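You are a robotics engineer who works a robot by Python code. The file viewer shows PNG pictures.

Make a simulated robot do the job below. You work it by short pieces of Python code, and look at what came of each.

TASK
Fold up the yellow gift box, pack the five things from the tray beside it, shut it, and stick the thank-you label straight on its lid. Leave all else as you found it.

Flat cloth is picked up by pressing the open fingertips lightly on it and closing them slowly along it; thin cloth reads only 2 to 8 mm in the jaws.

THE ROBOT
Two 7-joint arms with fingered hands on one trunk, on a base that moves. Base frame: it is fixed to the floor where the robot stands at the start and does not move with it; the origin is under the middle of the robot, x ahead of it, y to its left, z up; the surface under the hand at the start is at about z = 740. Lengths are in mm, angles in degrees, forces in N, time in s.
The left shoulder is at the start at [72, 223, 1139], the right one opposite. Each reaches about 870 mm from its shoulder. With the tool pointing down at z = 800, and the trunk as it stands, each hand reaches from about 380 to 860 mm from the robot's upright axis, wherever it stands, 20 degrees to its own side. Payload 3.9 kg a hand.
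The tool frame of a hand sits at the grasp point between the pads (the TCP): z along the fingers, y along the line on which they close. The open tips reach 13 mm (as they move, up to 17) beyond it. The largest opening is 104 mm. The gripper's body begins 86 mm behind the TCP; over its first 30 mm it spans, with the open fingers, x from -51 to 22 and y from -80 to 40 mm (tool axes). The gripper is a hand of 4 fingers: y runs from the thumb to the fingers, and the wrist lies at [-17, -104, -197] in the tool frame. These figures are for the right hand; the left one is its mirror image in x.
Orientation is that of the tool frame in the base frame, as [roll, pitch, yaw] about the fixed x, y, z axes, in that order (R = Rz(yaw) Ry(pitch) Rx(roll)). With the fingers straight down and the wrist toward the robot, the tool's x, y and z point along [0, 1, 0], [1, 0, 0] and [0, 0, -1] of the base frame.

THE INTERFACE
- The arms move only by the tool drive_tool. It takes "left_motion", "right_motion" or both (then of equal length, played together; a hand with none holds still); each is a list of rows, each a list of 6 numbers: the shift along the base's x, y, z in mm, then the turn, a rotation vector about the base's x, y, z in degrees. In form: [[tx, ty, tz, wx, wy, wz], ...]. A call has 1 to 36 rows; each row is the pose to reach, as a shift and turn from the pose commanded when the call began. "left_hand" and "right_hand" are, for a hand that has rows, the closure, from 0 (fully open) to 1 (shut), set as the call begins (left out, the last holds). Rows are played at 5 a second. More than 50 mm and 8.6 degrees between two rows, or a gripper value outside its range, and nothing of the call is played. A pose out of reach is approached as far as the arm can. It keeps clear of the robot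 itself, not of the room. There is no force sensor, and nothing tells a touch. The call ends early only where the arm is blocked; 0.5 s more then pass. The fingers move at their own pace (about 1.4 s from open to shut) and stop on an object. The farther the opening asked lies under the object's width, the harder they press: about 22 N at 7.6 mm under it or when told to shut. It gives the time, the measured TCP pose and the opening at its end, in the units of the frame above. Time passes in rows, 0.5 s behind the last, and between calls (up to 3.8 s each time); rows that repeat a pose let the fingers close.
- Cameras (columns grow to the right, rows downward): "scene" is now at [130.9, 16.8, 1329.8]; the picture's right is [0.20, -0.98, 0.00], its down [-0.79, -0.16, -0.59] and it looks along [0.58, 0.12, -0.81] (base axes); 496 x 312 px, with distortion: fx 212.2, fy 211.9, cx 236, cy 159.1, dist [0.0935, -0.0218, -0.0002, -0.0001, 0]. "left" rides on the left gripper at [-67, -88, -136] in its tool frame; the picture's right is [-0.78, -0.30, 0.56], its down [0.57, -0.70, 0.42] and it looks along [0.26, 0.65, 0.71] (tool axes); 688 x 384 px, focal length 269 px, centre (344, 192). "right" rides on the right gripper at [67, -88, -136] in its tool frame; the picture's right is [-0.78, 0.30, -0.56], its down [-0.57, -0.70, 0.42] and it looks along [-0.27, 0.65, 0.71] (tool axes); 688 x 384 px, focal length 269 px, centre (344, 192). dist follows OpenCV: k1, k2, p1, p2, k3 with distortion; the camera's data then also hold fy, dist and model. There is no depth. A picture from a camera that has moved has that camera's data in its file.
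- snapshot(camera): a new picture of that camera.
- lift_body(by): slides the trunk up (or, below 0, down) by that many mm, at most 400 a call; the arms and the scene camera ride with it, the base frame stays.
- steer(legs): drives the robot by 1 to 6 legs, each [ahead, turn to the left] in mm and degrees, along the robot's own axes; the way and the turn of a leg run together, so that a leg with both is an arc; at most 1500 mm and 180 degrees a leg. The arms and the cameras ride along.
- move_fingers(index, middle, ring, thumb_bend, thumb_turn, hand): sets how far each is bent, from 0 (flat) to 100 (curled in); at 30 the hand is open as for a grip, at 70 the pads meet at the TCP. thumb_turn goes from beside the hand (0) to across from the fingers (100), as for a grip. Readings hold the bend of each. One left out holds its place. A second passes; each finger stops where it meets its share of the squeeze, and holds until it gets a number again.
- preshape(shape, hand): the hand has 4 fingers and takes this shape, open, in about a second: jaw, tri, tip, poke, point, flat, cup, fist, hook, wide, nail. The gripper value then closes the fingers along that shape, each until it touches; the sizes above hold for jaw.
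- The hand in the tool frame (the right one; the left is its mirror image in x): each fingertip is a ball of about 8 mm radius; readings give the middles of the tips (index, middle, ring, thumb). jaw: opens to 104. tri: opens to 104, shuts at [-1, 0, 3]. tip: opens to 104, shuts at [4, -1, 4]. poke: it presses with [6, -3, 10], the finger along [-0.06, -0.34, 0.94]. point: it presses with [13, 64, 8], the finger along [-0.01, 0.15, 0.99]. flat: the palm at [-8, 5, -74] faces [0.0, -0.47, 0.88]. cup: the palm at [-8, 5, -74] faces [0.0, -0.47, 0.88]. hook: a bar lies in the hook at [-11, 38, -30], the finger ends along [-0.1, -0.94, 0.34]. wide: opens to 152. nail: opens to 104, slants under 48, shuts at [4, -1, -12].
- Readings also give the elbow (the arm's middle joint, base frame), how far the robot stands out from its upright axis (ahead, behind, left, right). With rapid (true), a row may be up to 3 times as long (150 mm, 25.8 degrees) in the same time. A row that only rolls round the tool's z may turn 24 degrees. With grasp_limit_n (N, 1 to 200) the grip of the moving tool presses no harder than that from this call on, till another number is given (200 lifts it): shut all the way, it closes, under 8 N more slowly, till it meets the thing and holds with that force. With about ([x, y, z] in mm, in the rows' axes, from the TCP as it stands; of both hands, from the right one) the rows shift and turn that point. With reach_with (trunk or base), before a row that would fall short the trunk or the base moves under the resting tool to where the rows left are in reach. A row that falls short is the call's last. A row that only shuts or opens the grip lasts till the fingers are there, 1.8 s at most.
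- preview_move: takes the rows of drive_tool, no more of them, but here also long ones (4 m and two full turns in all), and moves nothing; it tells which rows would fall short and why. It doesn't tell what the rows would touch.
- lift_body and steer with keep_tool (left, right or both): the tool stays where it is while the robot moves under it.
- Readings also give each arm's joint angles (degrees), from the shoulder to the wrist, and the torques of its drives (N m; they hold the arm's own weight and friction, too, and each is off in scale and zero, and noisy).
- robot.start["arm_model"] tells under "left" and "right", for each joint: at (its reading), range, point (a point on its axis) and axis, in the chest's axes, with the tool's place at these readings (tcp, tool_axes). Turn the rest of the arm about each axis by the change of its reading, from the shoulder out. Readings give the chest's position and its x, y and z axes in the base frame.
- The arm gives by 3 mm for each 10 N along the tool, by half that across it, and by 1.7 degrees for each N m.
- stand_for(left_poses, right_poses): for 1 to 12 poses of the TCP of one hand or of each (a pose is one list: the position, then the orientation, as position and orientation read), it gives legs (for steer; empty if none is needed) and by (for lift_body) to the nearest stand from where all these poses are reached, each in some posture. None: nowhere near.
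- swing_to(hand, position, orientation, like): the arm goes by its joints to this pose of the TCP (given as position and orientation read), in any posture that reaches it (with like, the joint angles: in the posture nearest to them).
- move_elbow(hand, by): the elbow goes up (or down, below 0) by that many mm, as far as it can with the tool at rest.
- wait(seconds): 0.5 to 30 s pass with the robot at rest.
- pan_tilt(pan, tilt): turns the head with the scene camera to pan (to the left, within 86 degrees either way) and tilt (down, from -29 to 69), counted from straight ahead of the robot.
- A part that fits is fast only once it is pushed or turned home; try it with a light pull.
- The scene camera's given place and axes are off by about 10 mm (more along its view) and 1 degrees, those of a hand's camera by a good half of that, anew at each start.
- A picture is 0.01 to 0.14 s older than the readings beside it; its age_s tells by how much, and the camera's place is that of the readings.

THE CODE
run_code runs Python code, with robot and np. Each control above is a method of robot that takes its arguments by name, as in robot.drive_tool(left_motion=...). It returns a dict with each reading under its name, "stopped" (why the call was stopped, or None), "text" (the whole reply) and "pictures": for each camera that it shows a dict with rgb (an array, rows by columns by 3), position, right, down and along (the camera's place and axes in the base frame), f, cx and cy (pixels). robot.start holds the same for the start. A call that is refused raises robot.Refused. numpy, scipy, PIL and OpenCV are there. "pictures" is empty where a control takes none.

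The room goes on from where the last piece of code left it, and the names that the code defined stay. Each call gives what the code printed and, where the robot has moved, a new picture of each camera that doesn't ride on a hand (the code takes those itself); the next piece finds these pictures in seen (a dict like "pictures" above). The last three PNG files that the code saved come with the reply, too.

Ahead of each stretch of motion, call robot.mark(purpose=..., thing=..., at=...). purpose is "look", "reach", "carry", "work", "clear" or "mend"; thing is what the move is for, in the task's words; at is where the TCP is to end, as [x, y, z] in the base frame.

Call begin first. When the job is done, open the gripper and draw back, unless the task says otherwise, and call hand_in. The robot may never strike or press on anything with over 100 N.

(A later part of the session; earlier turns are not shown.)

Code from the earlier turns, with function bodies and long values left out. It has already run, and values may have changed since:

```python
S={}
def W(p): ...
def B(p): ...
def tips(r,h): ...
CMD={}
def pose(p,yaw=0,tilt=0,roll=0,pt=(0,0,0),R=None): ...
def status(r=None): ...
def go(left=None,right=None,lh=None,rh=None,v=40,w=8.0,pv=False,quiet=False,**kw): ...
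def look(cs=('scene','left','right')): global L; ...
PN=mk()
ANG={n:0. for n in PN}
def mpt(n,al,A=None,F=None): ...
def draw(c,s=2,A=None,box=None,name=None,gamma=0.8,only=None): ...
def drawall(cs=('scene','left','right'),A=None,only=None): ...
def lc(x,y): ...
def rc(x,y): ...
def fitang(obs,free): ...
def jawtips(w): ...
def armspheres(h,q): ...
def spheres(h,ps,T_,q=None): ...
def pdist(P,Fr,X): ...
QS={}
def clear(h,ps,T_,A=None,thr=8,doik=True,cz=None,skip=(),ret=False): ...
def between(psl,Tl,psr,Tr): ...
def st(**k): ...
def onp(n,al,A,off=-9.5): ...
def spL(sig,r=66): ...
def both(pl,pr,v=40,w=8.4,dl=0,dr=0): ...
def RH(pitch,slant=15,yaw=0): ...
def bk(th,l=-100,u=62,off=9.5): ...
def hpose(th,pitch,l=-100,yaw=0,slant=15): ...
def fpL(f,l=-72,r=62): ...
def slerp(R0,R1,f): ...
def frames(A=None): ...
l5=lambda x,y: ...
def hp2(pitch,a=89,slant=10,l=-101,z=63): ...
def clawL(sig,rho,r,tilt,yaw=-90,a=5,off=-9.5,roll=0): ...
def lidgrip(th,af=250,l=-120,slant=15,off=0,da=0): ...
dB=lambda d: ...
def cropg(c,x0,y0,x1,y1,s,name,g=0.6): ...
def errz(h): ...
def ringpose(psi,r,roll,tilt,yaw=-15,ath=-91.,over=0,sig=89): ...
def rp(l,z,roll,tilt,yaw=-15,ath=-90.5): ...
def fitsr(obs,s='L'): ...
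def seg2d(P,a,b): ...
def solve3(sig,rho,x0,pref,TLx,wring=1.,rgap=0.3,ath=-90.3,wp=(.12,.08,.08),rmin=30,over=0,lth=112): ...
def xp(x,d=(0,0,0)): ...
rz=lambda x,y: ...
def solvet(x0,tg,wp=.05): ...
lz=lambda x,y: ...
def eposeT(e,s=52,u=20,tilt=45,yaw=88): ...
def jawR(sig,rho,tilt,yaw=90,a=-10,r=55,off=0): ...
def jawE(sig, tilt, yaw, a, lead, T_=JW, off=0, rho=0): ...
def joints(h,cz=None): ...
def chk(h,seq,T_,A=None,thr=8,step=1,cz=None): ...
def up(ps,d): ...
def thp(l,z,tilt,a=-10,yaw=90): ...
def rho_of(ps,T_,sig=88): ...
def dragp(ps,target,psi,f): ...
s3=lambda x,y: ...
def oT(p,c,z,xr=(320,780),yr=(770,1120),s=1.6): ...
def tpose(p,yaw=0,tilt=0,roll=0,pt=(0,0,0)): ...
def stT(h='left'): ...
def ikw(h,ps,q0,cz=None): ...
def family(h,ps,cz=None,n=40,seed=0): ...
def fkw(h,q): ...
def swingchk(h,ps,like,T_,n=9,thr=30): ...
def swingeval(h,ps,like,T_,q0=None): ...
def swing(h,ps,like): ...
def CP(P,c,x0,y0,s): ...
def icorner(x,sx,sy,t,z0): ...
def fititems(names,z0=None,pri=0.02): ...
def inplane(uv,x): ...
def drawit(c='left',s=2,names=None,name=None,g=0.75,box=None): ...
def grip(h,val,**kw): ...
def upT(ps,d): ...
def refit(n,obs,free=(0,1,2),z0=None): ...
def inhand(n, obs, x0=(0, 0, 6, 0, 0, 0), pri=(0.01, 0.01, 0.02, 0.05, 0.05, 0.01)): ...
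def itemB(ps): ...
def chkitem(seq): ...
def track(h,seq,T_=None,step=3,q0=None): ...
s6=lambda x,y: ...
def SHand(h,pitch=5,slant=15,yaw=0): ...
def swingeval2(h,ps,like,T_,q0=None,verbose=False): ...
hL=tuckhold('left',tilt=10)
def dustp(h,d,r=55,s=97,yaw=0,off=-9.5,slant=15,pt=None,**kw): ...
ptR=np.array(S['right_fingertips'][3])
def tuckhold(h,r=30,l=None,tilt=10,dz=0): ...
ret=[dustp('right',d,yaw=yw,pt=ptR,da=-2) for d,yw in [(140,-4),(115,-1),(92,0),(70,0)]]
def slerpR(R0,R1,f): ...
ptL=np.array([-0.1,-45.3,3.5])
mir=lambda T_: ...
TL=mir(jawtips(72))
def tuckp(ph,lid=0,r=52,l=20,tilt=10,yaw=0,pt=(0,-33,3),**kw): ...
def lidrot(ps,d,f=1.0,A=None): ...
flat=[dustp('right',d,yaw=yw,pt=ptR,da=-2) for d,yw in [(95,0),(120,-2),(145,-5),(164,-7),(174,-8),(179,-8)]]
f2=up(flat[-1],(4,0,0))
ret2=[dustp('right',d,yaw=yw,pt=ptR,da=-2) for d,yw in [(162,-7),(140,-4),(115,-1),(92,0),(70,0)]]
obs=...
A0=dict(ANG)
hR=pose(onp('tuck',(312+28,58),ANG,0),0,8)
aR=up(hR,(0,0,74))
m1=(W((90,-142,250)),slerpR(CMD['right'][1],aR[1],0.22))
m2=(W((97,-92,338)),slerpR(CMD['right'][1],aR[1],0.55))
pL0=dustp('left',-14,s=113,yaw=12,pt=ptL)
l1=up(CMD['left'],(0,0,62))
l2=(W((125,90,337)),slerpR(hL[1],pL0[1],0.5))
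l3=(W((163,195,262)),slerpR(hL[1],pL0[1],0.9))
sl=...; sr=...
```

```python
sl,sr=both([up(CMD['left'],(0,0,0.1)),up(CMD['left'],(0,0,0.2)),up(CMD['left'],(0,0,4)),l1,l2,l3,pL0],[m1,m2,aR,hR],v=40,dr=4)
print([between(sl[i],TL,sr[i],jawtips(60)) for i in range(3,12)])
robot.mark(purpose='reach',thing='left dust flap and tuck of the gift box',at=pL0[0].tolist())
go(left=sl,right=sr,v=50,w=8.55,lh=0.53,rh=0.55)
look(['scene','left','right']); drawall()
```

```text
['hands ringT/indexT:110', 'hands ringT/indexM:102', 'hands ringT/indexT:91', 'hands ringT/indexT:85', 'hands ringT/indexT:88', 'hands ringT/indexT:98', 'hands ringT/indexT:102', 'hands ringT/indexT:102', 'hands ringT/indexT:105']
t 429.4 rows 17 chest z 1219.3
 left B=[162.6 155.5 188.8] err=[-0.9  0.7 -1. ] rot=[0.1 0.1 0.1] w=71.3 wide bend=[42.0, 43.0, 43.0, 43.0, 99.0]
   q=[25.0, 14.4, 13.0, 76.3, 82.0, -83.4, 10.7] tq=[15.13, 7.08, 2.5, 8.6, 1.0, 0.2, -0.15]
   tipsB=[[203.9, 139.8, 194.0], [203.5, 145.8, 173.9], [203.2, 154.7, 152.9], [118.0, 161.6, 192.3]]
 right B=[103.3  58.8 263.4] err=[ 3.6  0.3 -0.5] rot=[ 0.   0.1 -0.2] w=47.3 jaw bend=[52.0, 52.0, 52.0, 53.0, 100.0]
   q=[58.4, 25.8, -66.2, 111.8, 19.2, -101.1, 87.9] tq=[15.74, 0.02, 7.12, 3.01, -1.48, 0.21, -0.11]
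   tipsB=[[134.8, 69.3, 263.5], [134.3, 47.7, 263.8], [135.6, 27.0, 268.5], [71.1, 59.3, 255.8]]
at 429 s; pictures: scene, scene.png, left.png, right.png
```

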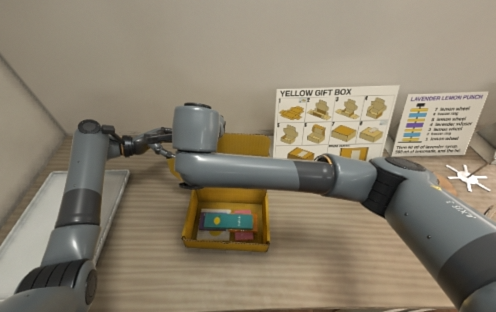

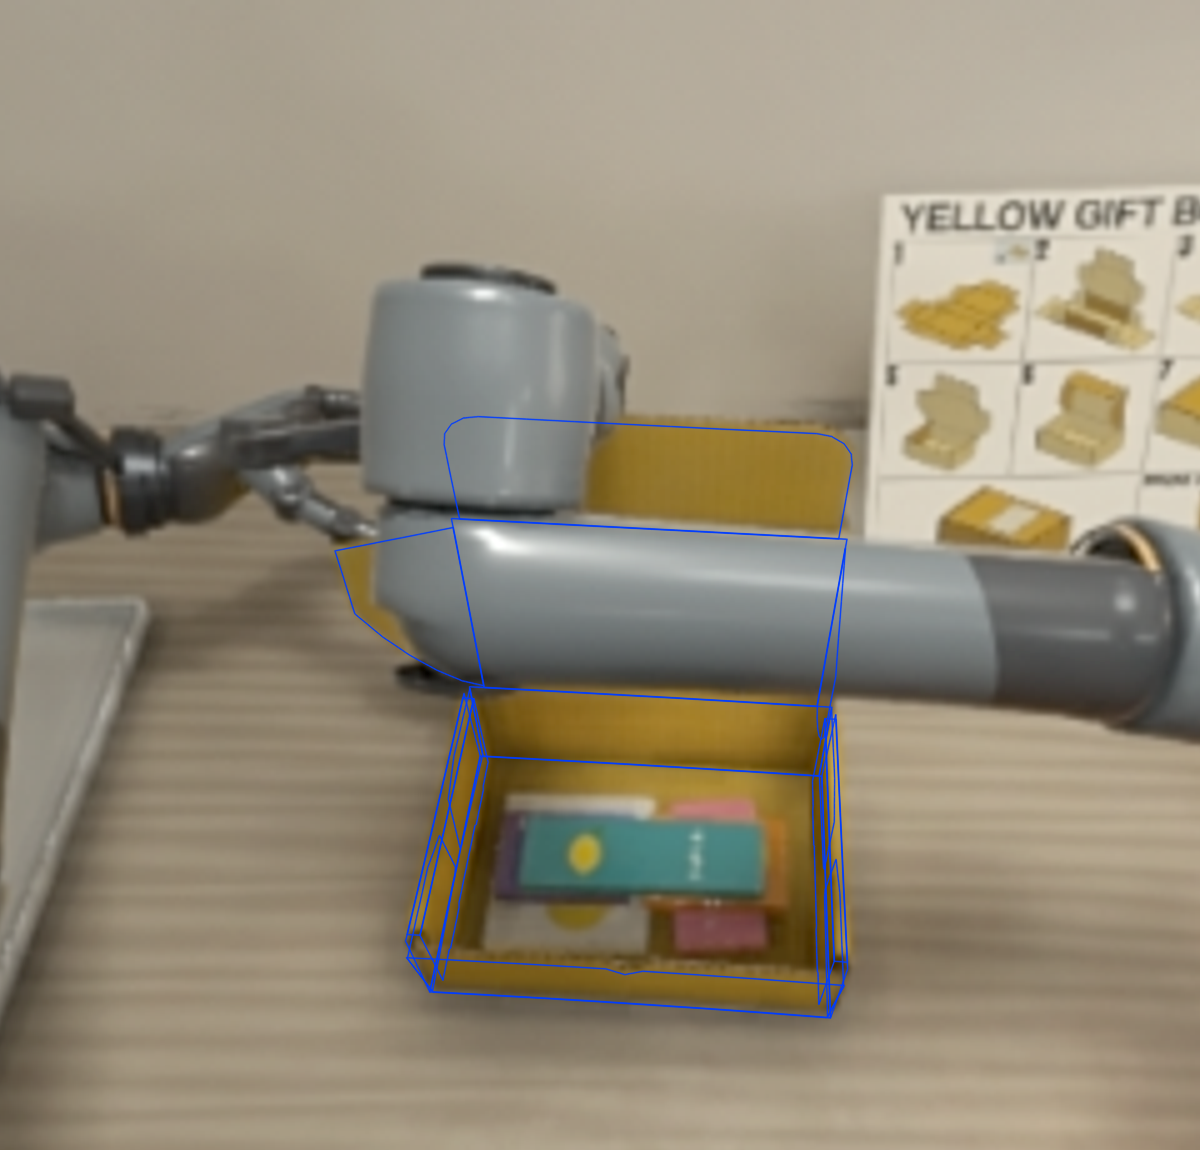

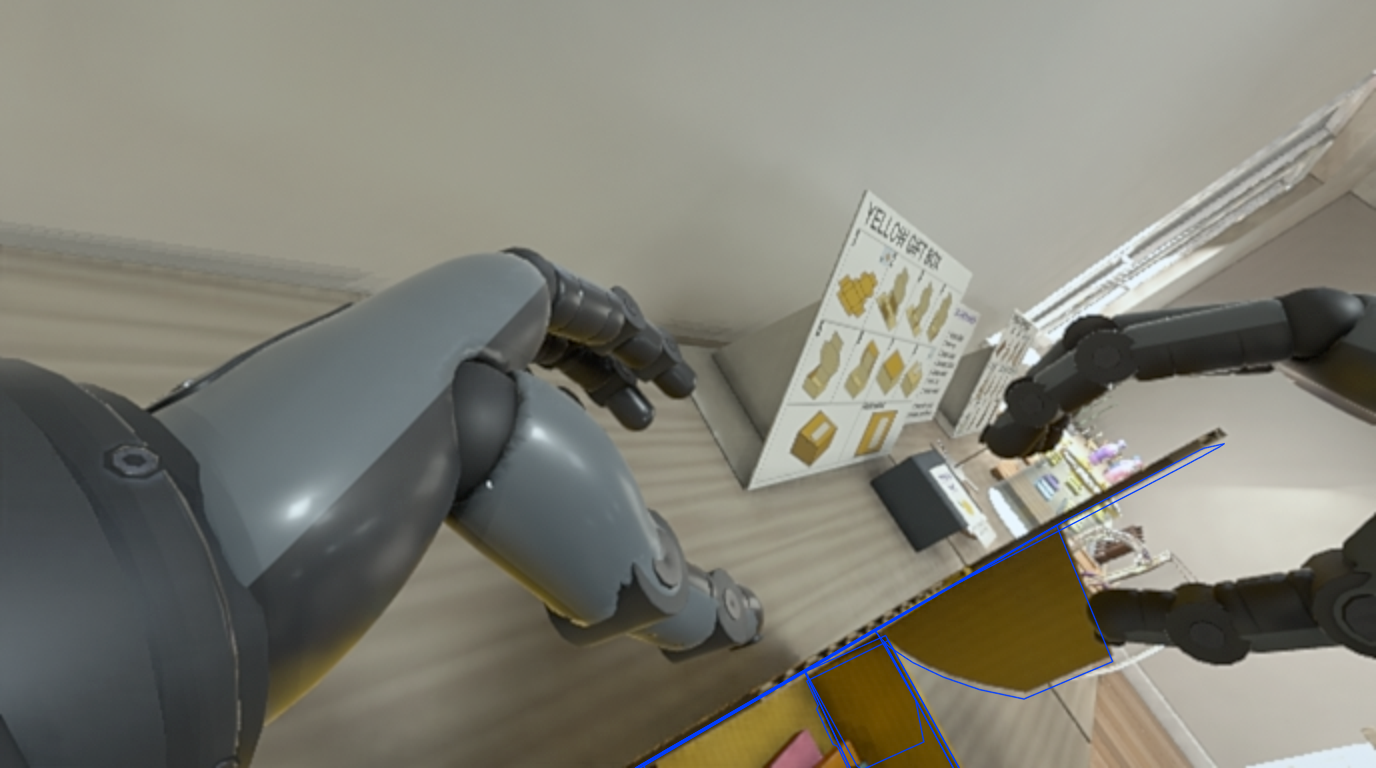

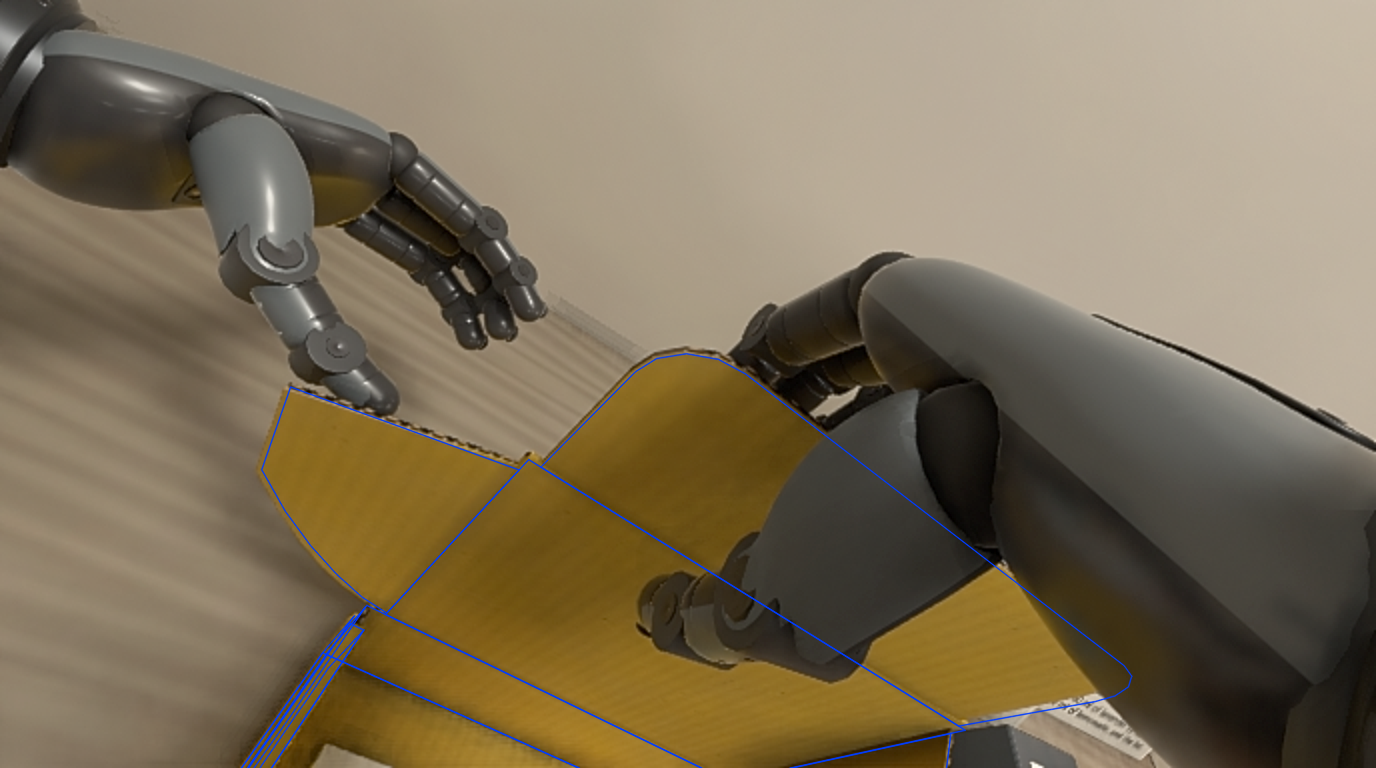

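```python
robot.mark(purpose='reach',thing='tuck of the gift box lid',at=hR[0].tolist())
r=grip('right',1.0); status()
look(['left','right']); drawall(cs=('left','right'))
```

```text
left B=[163.  155.7 188.6] err=[-0.6  0.9 -1.2] rot=[0.1 0.1 0.1] w=71.3 wide bend=[42.0, 43.0, 43.0, 43.0, 99.0]
   q=[25.0, 14.5, 13.0, 76.2, 82.0, -83.4, 10.7] tq=[14.88, 6.75, 2.59, 8.45, 1.0, 0.16, -0.18]
   tipsB=[[204.3, 140.0, 193.8], [203.9, 146.0, 173.7], [203.5, 154.9, 152.7], [118.4, 161.8, 192.1]]
 right B=[100.9  57.6 265.3] err=[ 1.2 -0.9  1.4] rot=[0. 0. 0.] w=0.0 jaw bend=[71.0, 71.0, 71.0, 67.0, 100.0]
   q=[58.3, 26.0, -66.2, 112.1, 19.2, -101.0, 87.8] tq=[15.35, 0.47, 7.5, 3.13, -1.6, 0.07, -0.04]
   tipsB=[[104.3, 64.5, 262.4], [105.6, 46.1, 262.2], [106.2, 27.7, 265.3], [90.5, 57.9, 262.2]]
at 433 s; pictures: scene, left.png, right.png
```

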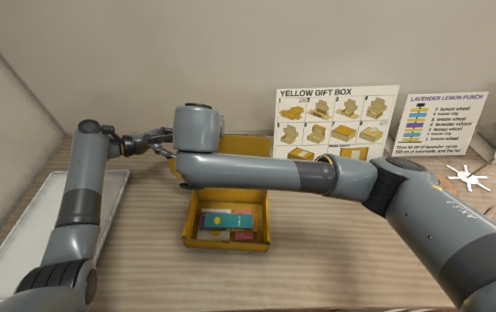

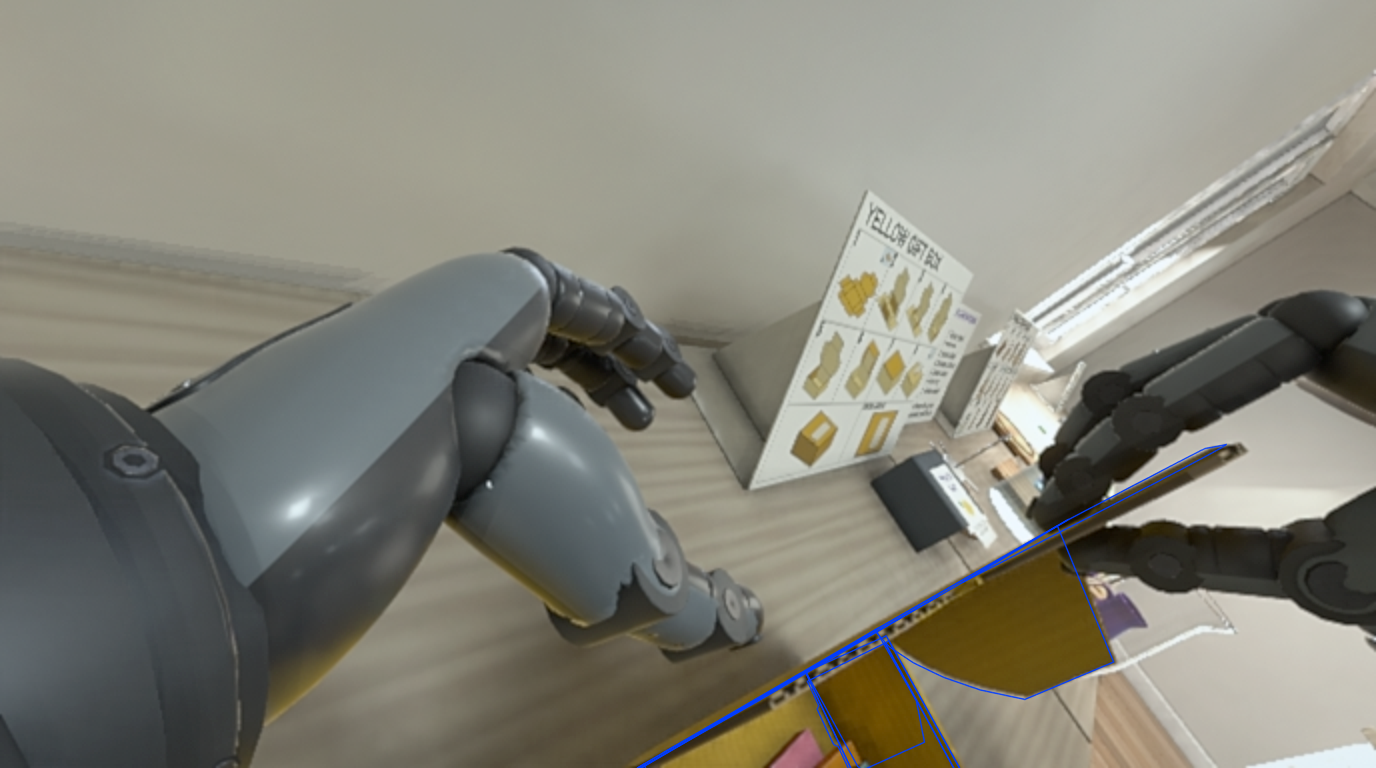

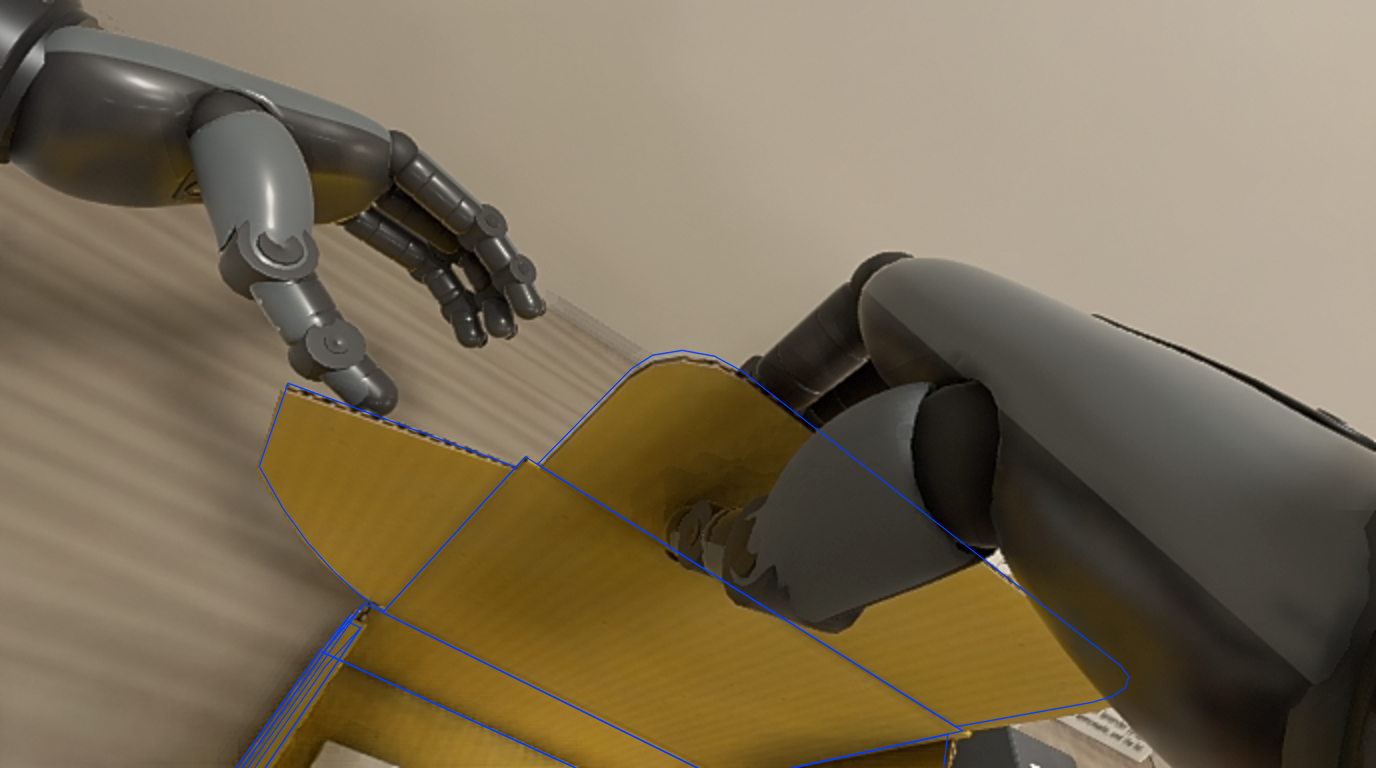

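```python
ANG.update(lid=2.,tuck=2.)
ptL=np.array(S['left_fingertips'][3])
robot.mark(purpose='work',thing='left dust flap of the gift box',at=dustp('left',165,s=113,yaw=-8,pt=ptL)[0].tolist())
seq=[dustp('left',d,s=112,yaw=yw,pt=ptL) for d,yw in [(-8,12),(-2,12),(6,12),(15,11),(26,10),(38,8),(50,6),(66,4)]]
dnR=up(hR,(0.5,0,-6))
sl,sr=both(seq,[(dnR[0],dnR[1],3)],v=30)
go(left=sl,right=sr,v=50,w=8.55)
look(['scene','left','right']); drawall(A=st(dustL=66))
```

```text
t 434.8 rows 8 chest z 1218.5
 left B=[ 90.1 143.1 193.2] err=[-2.2  2.5  0.7] rot=[ 0.2 -0.2 -0.1] w=71.9 wide bend=[42.0, 43.0, 43.0, 40.0, 99.0]
   q=[4.9, 13.0, 9.5, 103.4, 80.4, -75.1, 20.5] tq=[10.14, 4.5, 2.32, 8.34, 1.06, -0.04, -0.29]
   tipsB=[[133.1, 133.1, 198.6], [132.0, 139.1, 178.6], [130.6, 147.9, 157.5], [43.2, 144.8, 196.7]]
 right B=[100.8  57.2 261.7] err=[ 0.7 -1.2  3.8] rot=[ 0.1 -0.2  0. ] w=0.0 jaw bend=[71.0, 71.0, 71.0, 67.0, 100.0]
   q=[58.8, 26.5, -66.8, 112.2, 19.5, -100.6, 88.6] tq=[12.03, 0.34, 4.51, 1.67, -0.04, 0.31, -0.04]
   tipsB=[[104.3, 64.1, 258.9], [105.6, 45.7, 258.6], [106.2, 27.3, 261.7], [90.5, 57.6, 258.6]]
at 435 s; pictures: scene, scene.png, left.png, right.png
```

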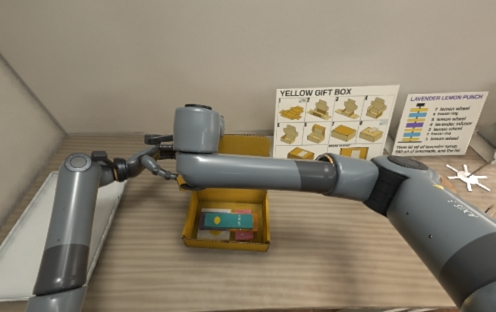

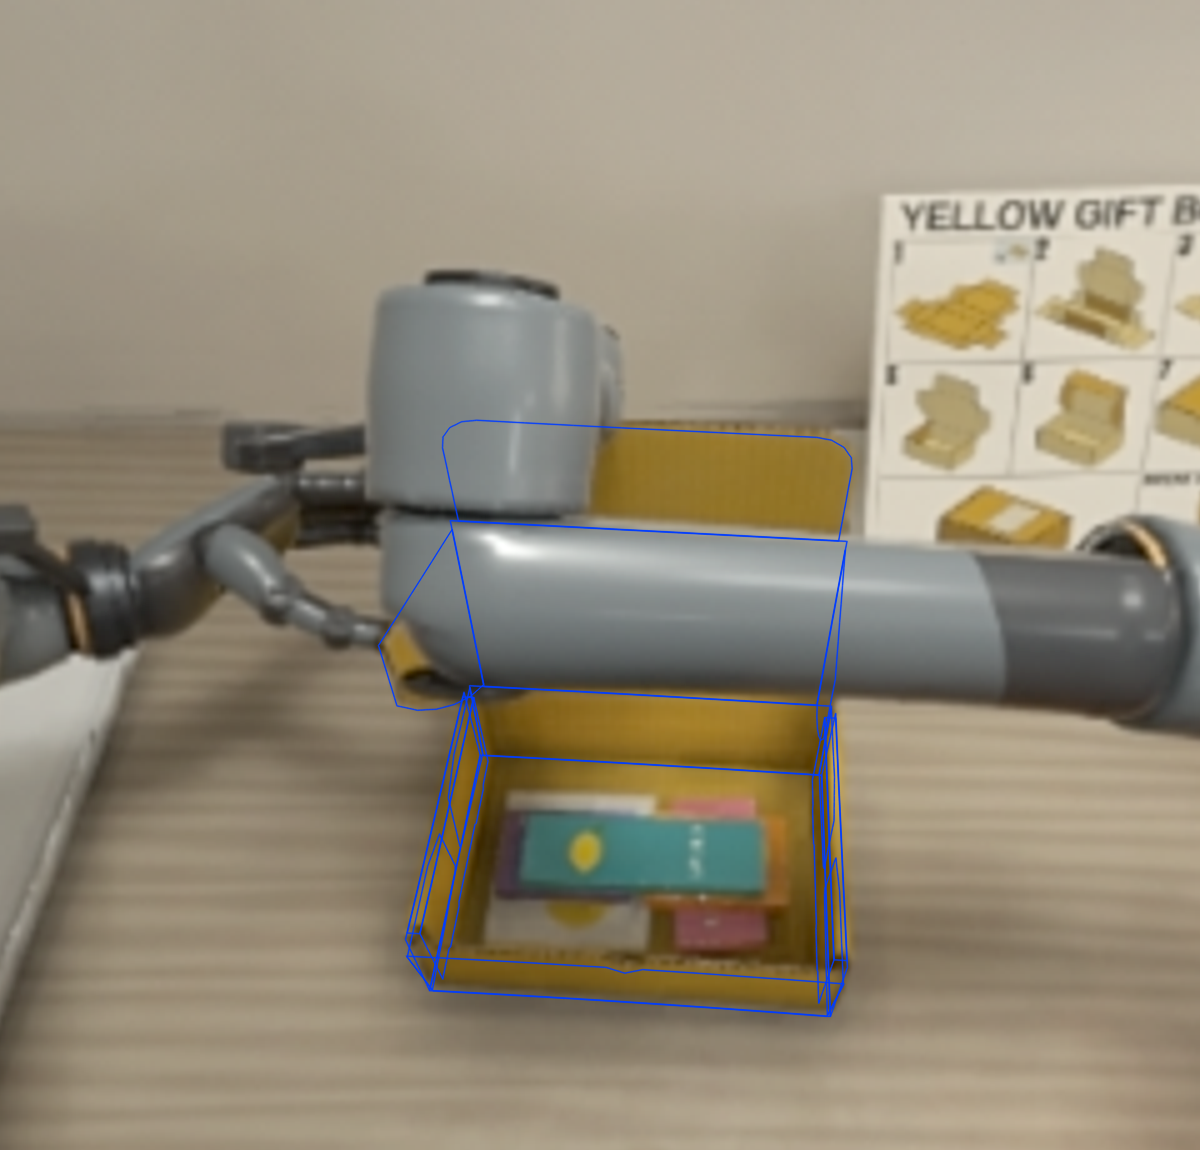

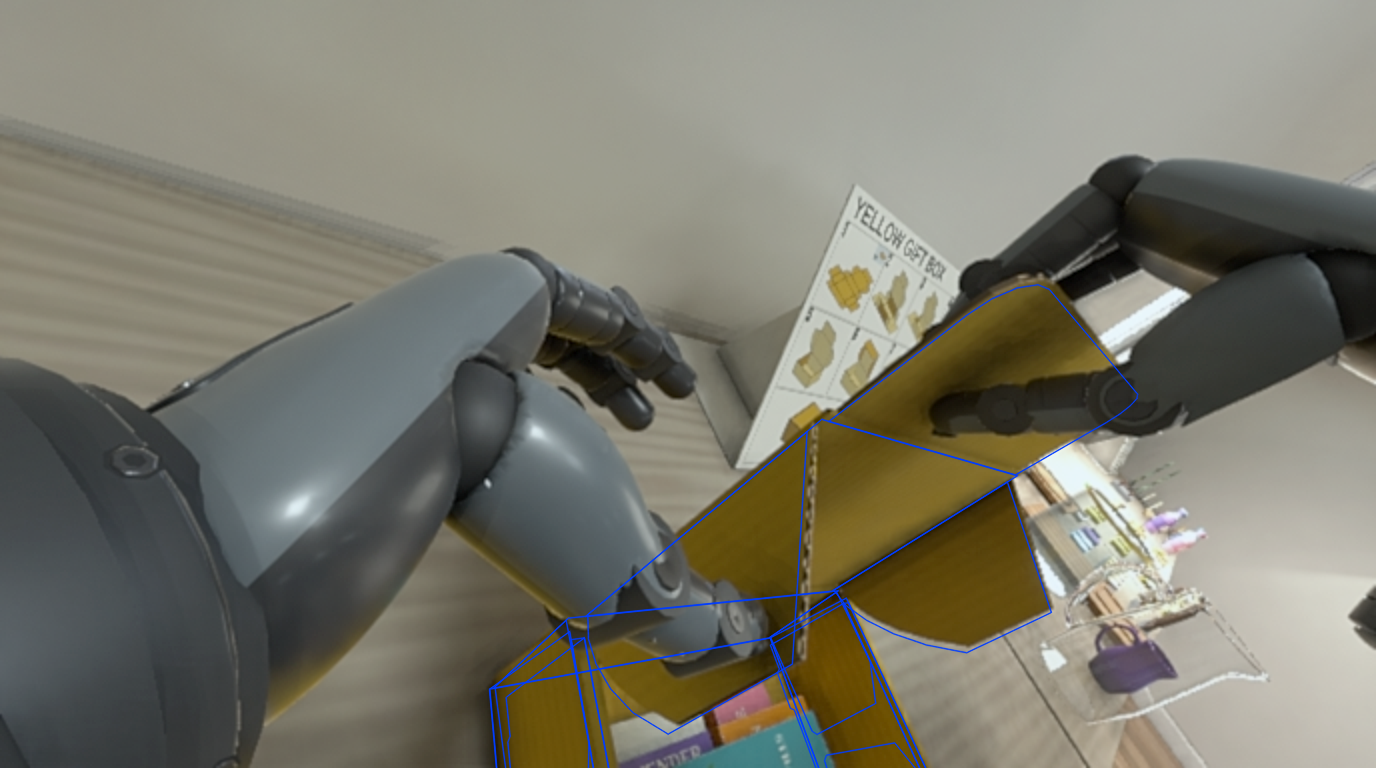

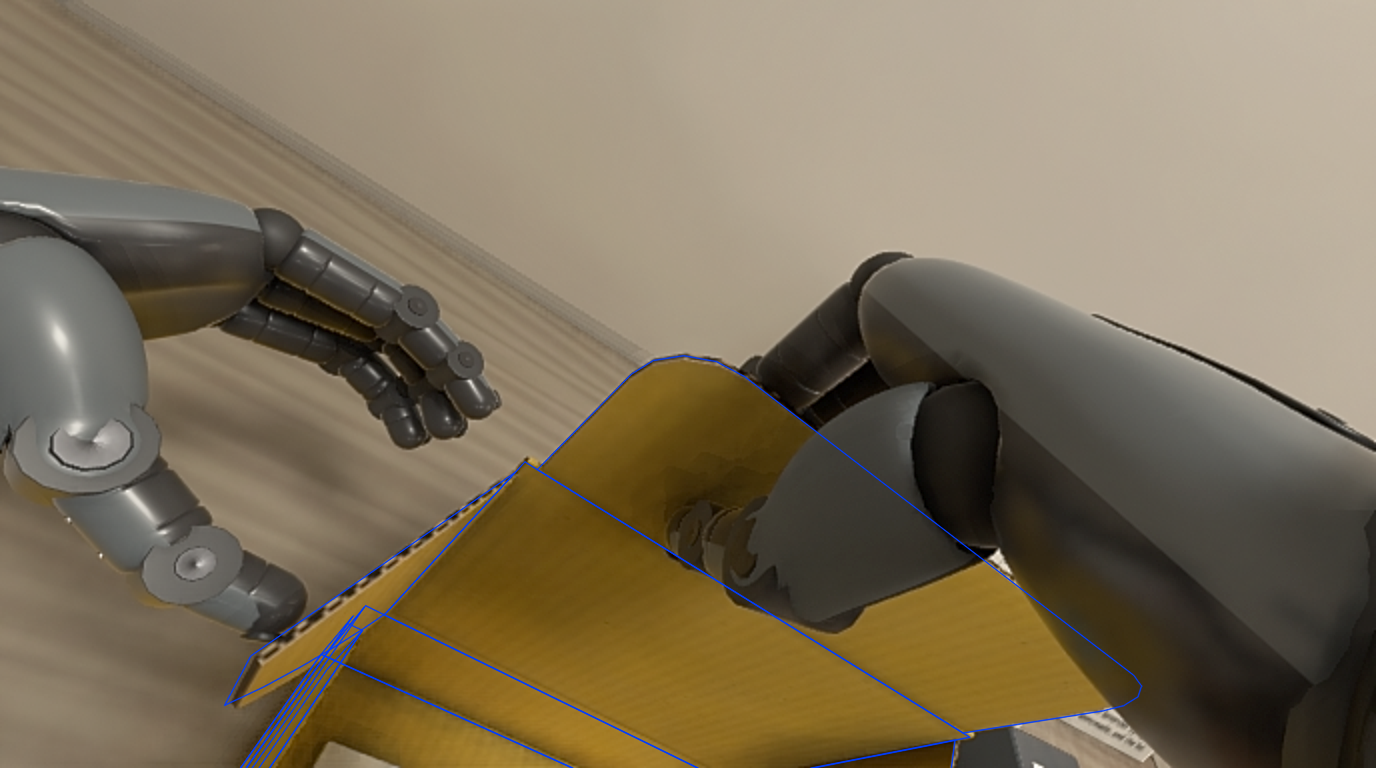

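```python
ANG['dustL']=67.
Tc=S['right_fingertips']; print(Tc)
pin=np.array(Tc).copy(); ptP=(pin[3]+pin[:2].mean(0))/2; ptP[0]=0; print('pinch pt',ptP)
Pm=B(np.array(S['right_position'])+CMD['right'][1]@ptP); rid=mpt('tuck',(312,58),ANG); print(Pm.round(1),rid.round(1),(Pm-rid).round(1))
for tl in (8,20,25,30,35,40):
    ps=pose(Pm,0,tl,pt=ptP); X,tg=spheres('right',ps,Tc); X[:,:3]=B(X[:,:3]); d,sd,Y=pdist(PN['tuck'],frames()['tuck'],X)
    print(tl,{t:round(min(d[i] for i in range(len(tg)) if tg[i]==t)) for t in dict.fromkeys(tg) if t[:3] in('ind','mid','rin','thu','pal')})
```

```text
[[6.9, 3.0, 3.3], [-11.5, 4.3, 3.7], [-29.9, 5.3, 0.7], [0.4, -10.7, 1.6]]
pinch pt [ 0.    -3.525  2.55 ]
[ 97.7  57.2 258.7] [ 96.1  58.5 235.9] [ 1.6 -1.2 22.8]
8 {'indexP': 12, 'indexM': 6, 'indexT': -2, 'middleP': 13, 'middleM': 7, 'middleT': 0, 'ringP': 13, 'ringM': 9, 'ringT': 0, 'thumbB': 15, 'thumbP': 11, 'thumbT': -4, 'palm': 25}
20 {'indexP': 1, 'indexM': 2, 'indexT': -2, 'middleP': 2, 'middleM': 4, 'middleT': 0, 'ringP': 2, 'ringM': 5, 'ringT': -1, 'thumbB': 25, 'thumbP': 13, 'thumbT': -4, 'palm': 22}
25 {'indexP': -3, 'indexM': 0, 'indexT': -2, 'middleP': -2, 'middleM': 0, 'middleT': -1, 'ringP': -2, 'ringM': 1, 'ringT': -1, 'thumbB': 29, 'thumbP': 14, 'thumbT': -4, 'palm': 22}
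30 {'indexP': -7, 'indexM': -4, 'indexT': -2, 'middleP': -6, 'middleM': -4, 'middleT': -1, 'ringP': -5, 'ringM': -3, 'ringT': -2, 'thumbB': 34, 'thumbP': 15, 'thumbT': -4, 'palm': 23}
35 {'indexP': -8, 'indexM': -8, 'indexT': -3, 'middleP': -8, 'middleM': -8, 'middleT': -2, 'ringP': -7, 'ringM': -7, 'ringT': -2, 'thumbB': 36, 'thumbP': 15, 'thumbT': -4, 'palm': 25}
40 {'indexP': -10, 'indexM': -10, 'indexT': -5, 'middleP': -10, 'middleM': -10, 'middleT': -4, 'ringP': -10, 'ringM': -10, 'ringT': -4, 'thumbB': 37, 'thumbP': 15, 'thumbT': -5, 'palm': 27}
at 435 s; pictures: none, as the robot has not moved
```

```python
def twist(ph,tl,dz):
    v=Pm-rid; c,s_=np.cos(np.radians(ph)),np.sin(np.radians(ph))
    p=rid+np.array([v[0]*c-v[2]*s_,v[1],v[0]*s_+v[2]*c])+np.array([-0.5,1.0,dz])
    return pose(p,0,tl,pt=ptP)
sr=[twist(0,t,-3.8) for t in (10,13,16,19,22,24)]+[twist(p,26+p,dz) for p,dz in [(2,-3.8),(7,-3.8),(13,-3.6),(20,-3.2),(27,-2.8),(34,-2.2),(40,-1.5)]]
sl=[dustp('left',d,s=112,yaw=yw,pt=ptL) for d,yw in [(92,0),(118,-2),(143,-5),(162,-7),(173,-8),(178,-8)]]; sl+=[dustp('left',178+0.15*i,s=112,yaw=-8,pt=ptL) for i in range(1,8)]
TLn=S['left_fingertips']; QS.clear()
for i in range(len(sl)): print(i,B(sl[i][0]).round(),B(sr[i][0]).round(1),between(sl[i],TLn,sr[i],Tc))
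retL=[dustp('left',d,s=112,yaw=yw,pt=ptL) for d,yw in [(162,-7),(140,-4),(115,-1),(92,0),(70,0)]]
print([between(p,TLn,sr[-1],Tc) for p in retL])
track('right',sr,step=4); track('left',sl,step=5)
print(clear('right',sr[-1],Tc,st(tuck=42,dustL=178),thr=6), clear('left',sl[-1],TLn,st(tuck=42,dustL=178),thr=6))
go(left=sl,right=sr,v=50,w=8.55,pv=True)
```

```text
0 [ 83. 120. 193.] [100.2  58.2 258. ] hands ringT/indexT:46
1 [ 85.  96. 193.] [100.1  58.2 258.2] hands ringT/indexT:34
2 [ 98.  78. 192.] [ 99.9  58.2 258.3] hands ringT/indexT:38
3 [112.  68. 192.] [ 99.7  58.2 258.4] hands thumbP/thumbT:45
4 [122.  65. 191.] [ 99.5  58.2 258.6] hands thumbP/thumbT:40
5 [127.  64. 191.] [ 99.4  58.2 258.6] hands thumbP/thumbT:38
6 [127.  64. 191.] [ 98.3  58.2 258.8] hands thumbP/thumbT:38
7 [127.  64. 191.] [ 96.   58.2 259. ] hands forearm/cam:36
8 [127.  64. 191.] [ 93.2  58.2 259.1] hands forearm/cam:29
9 [127.  64. 191.] [ 89.9  58.2 259. ] hands forearm/cam:22
10 [127.  64. 191.] [ 86.8  58.2 258.5] hands forearm/cam:15
11 [127.  64. 191.] [ 83.7  58.2 257.8] hands forearm/cam:15
12 [128.  63. 191.] [ 81.3  58.2 257.2] hands forearm/cam:19
['hands thumbP/thumbP:26', 'hands thumbT/thumbP:30', 'hands thumbT/thumbB:39', 'hands thumbT/thumbB:54', 'hands thumbT/thumbB:72']
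0 [611. 475. 258.] [  59.   26.  -69.  112.   17. -100.   90.] e 0 elbow [415. 136. 359.] 
4 [611. 475. 259.] [  59.   28.  -76.  114.    4. -100.   95.] e 0 elbow [413. 131. 359.] 
8 [604. 476. 259.] [  60.   27.  -88.  112.  -15. -102.  103.] e 0 elbow [413. 133. 357.] 
12 [593. 477. 257.] [  61.   22. -103.   99.  -39. -110.  113.] e 0 elbow [413. 158. 349.] 
0 [600. 538. 193.] [  0.  10.   7. 110.  75. -71.  24.] e 0 elbow [172. 689. 195.] 
5 [638. 478. 191.] [  2.   2.  -1. 109.  59. -59.  30.] e 0 elbow [180. 646. 192.] 
10 [639. 478. 191.] [  2.   2.  -1. 109.  59. -59.  30.] e 0 elbow [181. 646. 192.] 
12 [639. 478. 191.] [  2.   2.  -1. 109.  59. -59.  30.] e 0 elbow [181. 646. 192.] 
ik0 el99 w-110 tuck-indexP:-5 tuck-middleP:-5 ik0 el109 w-60 lid+thumbB:-4 lid+thumbP:2 dustL-thumbB:-4 dustL-thumbT:1
13 rows: every row is in reach
left fingertips at the last pose, as now bent (base frame): [[749.0, 360.0, 936.0], [748.0, 366.0, 914.0], [747.0, 375.0, 894.0], [659.0, 376.0, 933.0]]
right fingertips at the last pose, as now bent (base frame): [[665.0, 384.0, 998.0], [662.0, 367.0, 998.0], [654.0, 349.0, 1001.0], [658.0, 379.0, 986.0]]
at 435 s; pictures: scene
```

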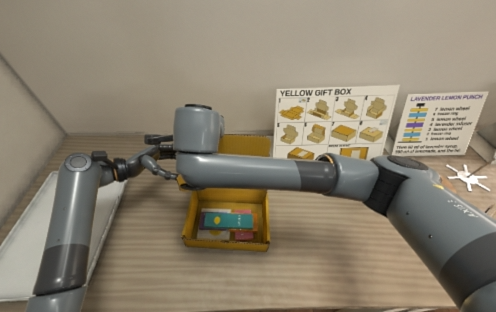

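```python
qL,e,P=ikw('left',sl[-1],np.array([2,2,-1,109,59,-59,30.])); print(qL.round(),B(P).round())
Y=armspheres('left',qL); print(np.c_[B(Y[:,:3]),Y[:,3]].round())
for i in (8,10,12):
    X,tg=spheres('right',sr[i],Tc); c=X[tg.index('cam')]; print(B(c[:3]).round(), (np.linalg.norm(Y[:,:3]-c[:3],axis=1)-Y[:,3]-c[3]).round())
    XL,tl=spheres('left',sl[i],TLn); D=np.linalg.norm(XL[:,None,:3]-X[None,:,:3],axis=2)-XL[:,None,3]-X[None,:,3]; j=tg.index('cam'); print('cam-hand',tl[D[:,j].argmin()],D[:,j].min().round())
```

```text
[  2.   2.  -1. 109.  59. -59.  30.] [[-468.  112. -259.]
 [-485.  179. -259.]
 [-483.  183. -346.]
 [-450.  197. -547.]
 [-340.  222. -537.]
 [-117.  305. -505.]
 [ -74.  274. -519.]]
[[-330.  189.  165.   40.]
 [-295.  191.  178.   40.]
 [-260.  193.  191.   40.]
 [-225.  195.  205.   40.]
 [-190.  197.  218.   40.]
 [-155.  199.  231.   40.]
 [-120.  201.  244.   40.]
 [ -85.  203.  257.   40.]
 [ -51.  205.  270.   40.]
 [ -16.  207.  283.   40.]]
[-70. 128. 311.] [243. 207. 172. 138. 106.  76.  50.  33.  29.  39.]
cam-hand cam 64.0
[-84. 128. 269.] [212. 177. 142. 108.  76.  47.  24.  15.  23.  45.]
cam-hand cam 81.0
[-88. 128. 229.] [197. 161. 127.  94.  63.  37.  20.  19.  34.  59.]
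cam-hand wrist 82.0
at 435 s; pictures: none, as the robot has not moved
```

```python
sl=[dustp('left',d,r=r_,s=112,yaw=yw,pt=ptL) for d,yw,r_ in [(92,1,54),(118,-1,52),(143,-3,50),(162,-4,47),(173,-5,45),(178,-5,45)]]; sl+=[dustp('left',178+0.15*i,r=45,s=112,yaw=-5,pt=ptL) for i in range(1,8)]
print([between(sl[i],TLn,sr[i],Tc) for i in range(8,13)], clear('left',sl[-1],TLn,st(tuck=42,dustL=178),thr=6))
robot.mark(purpose='work',thing='left dust flap and tuck of the gift box',at=sr[-1][0].tolist())
go(left=sl,right=sr,v=50,w=8.55)
look(['scene','left','right']); drawall(A=st(dustL=177,tuck=42))
```

```text
['hands thumbT/thumbT:39', 'hands forearm/cam:34', 'hands forearm/cam:30', 'hands forearm/cam:28', 'hands forearm/cam:30'] ik0 el106 w-63 lid+thumbB:-0 lid+thumbP:1 dustL-thumbB:-0 dustL-thumbP:1
t 438.6 rows 13 chest z 1219.8
 left B=[128.7  71.1 191.8] err=[ 0.5 -0.2  1.1] rot=[ 0.1 -0.2 -0. ] w=72.0 wide bend=[42.0, 43.0, 43.0, 42.0, 99.0]
   q=[3.5, 11.5, -4.4, 107.1, 67.9, -55.7, 31.1] tq=[10.66, 1.66, 2.7, 9.3, 0.61, 0.76, -0.12]
   tipsB=[[172.7, 68.1, 197.2], [170.7, 73.7, 177.2], [167.9, 82.1, 156.1], [84.7, 64.2, 194.6]]
 right B=[ 81.1  58.  257.5] err=[-0.2 -0.2  0.3] rot=[-0.   0.7  0.1] w=0.0 jaw bend=[71.0, 71.0, 71.0, 67.0, 100.0]
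   q=[55.6, 22.5, -97.5, 98.8, -44.8, -106.8, 108.7] tq=[13.78, -0.8, 6.17, 3.68, -1.27, -0.15, 0.03]
   tipsB=[[86.8, 65.2, 259.3], [85.7, 46.4, 260.0], [84.0, 28.1, 262.0], [78.1, 58.4, 247.1]]
at 439 s; pictures: scene, scene.png, left.png, right.png
```

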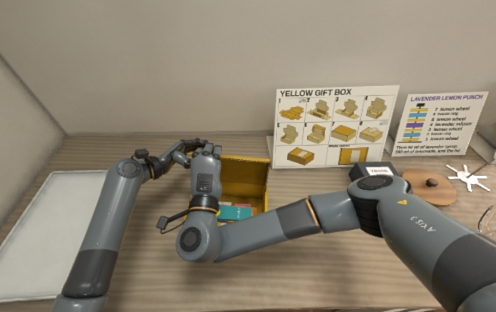

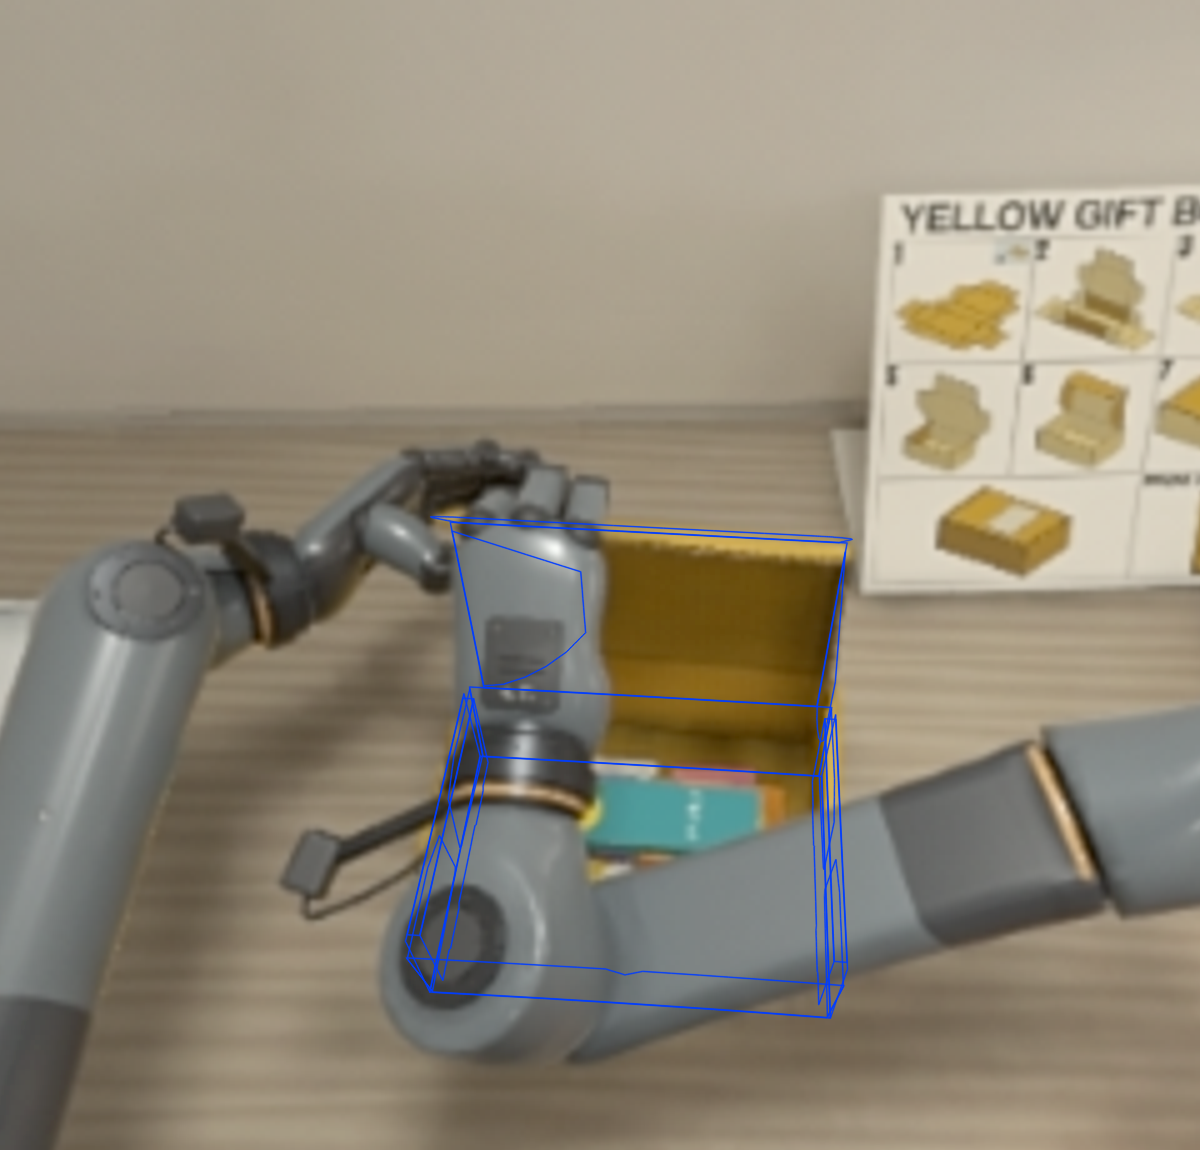

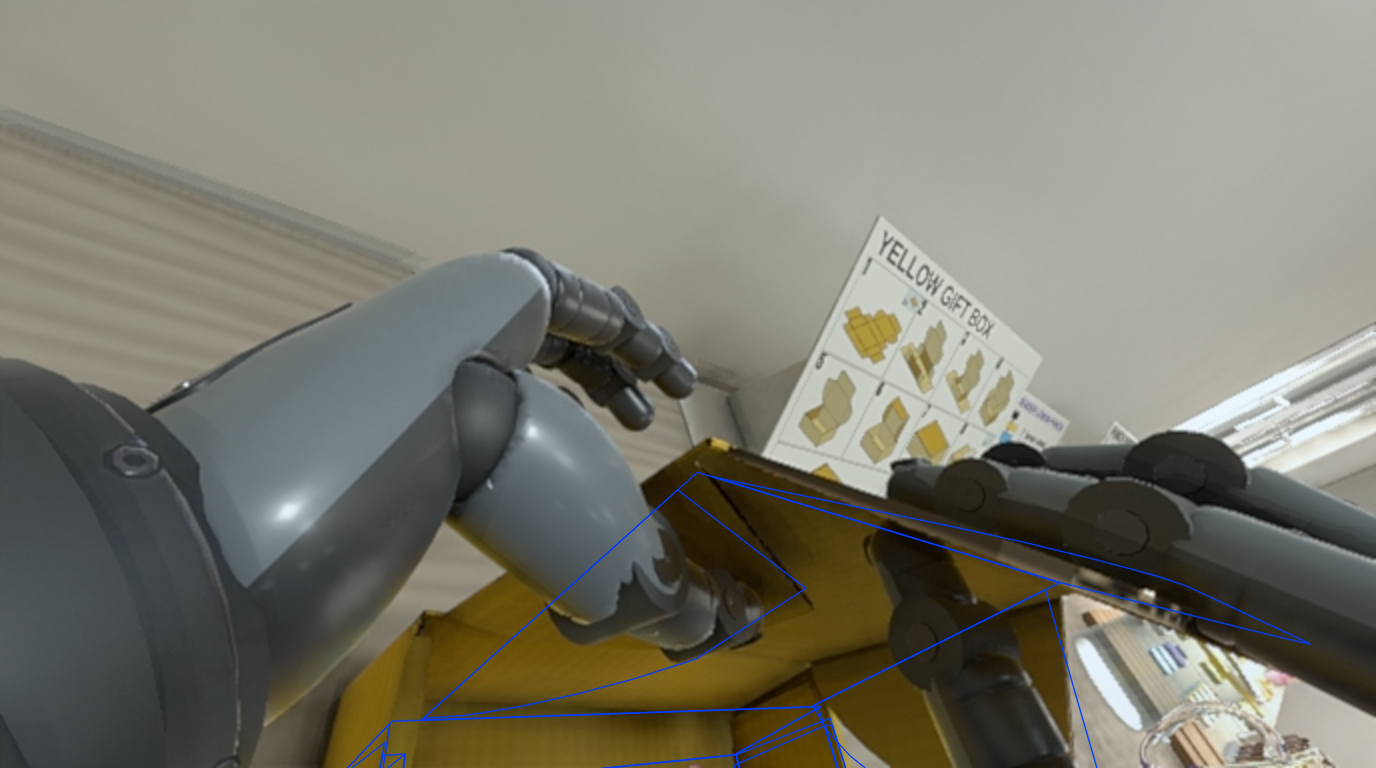

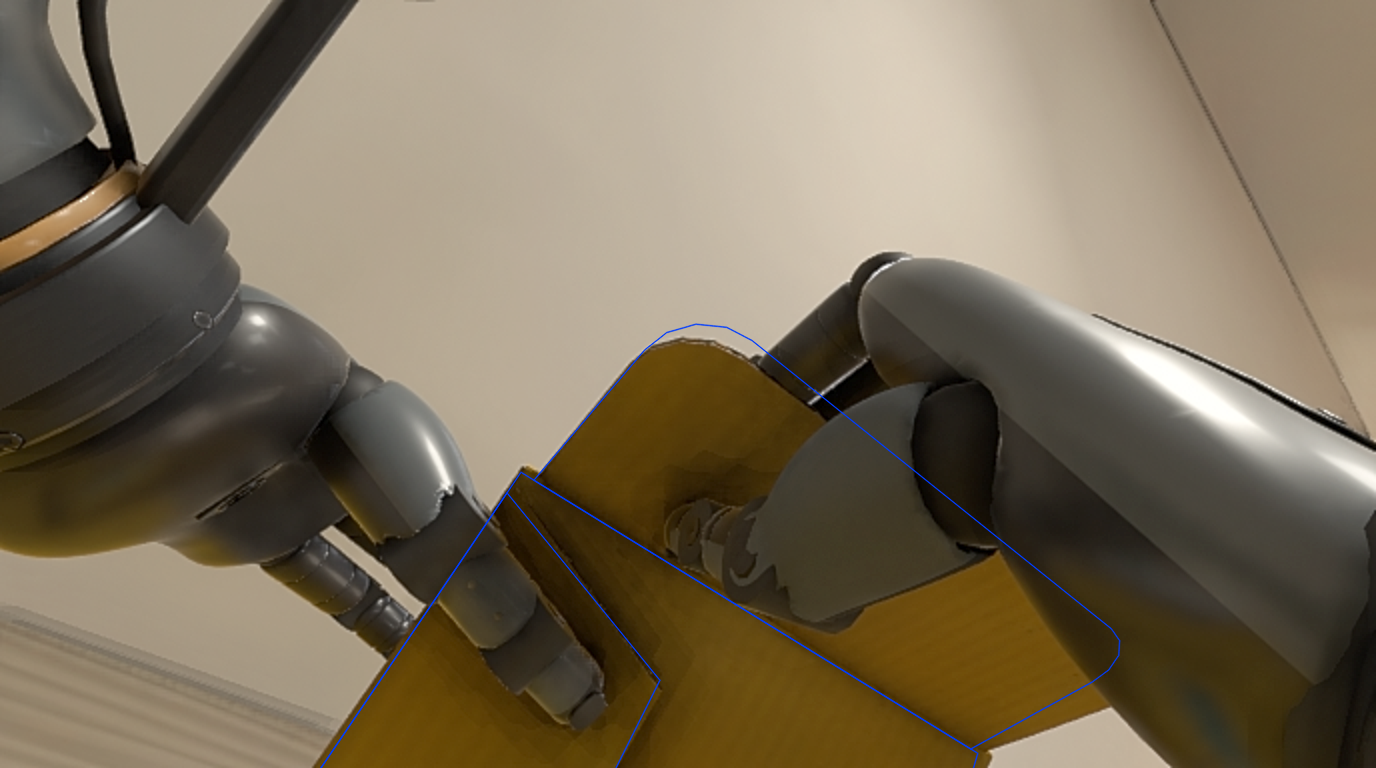

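```python
cropg('left',150,190,620,384,3,'a.png',0.5); cropg('scene',170,140,290,250,10,'b.png',0.6); cropg('right',140,140,600,384,3,'c.png',0.6)
```

```text
at 439 s; pictures: a.png, b.png, c.png
```

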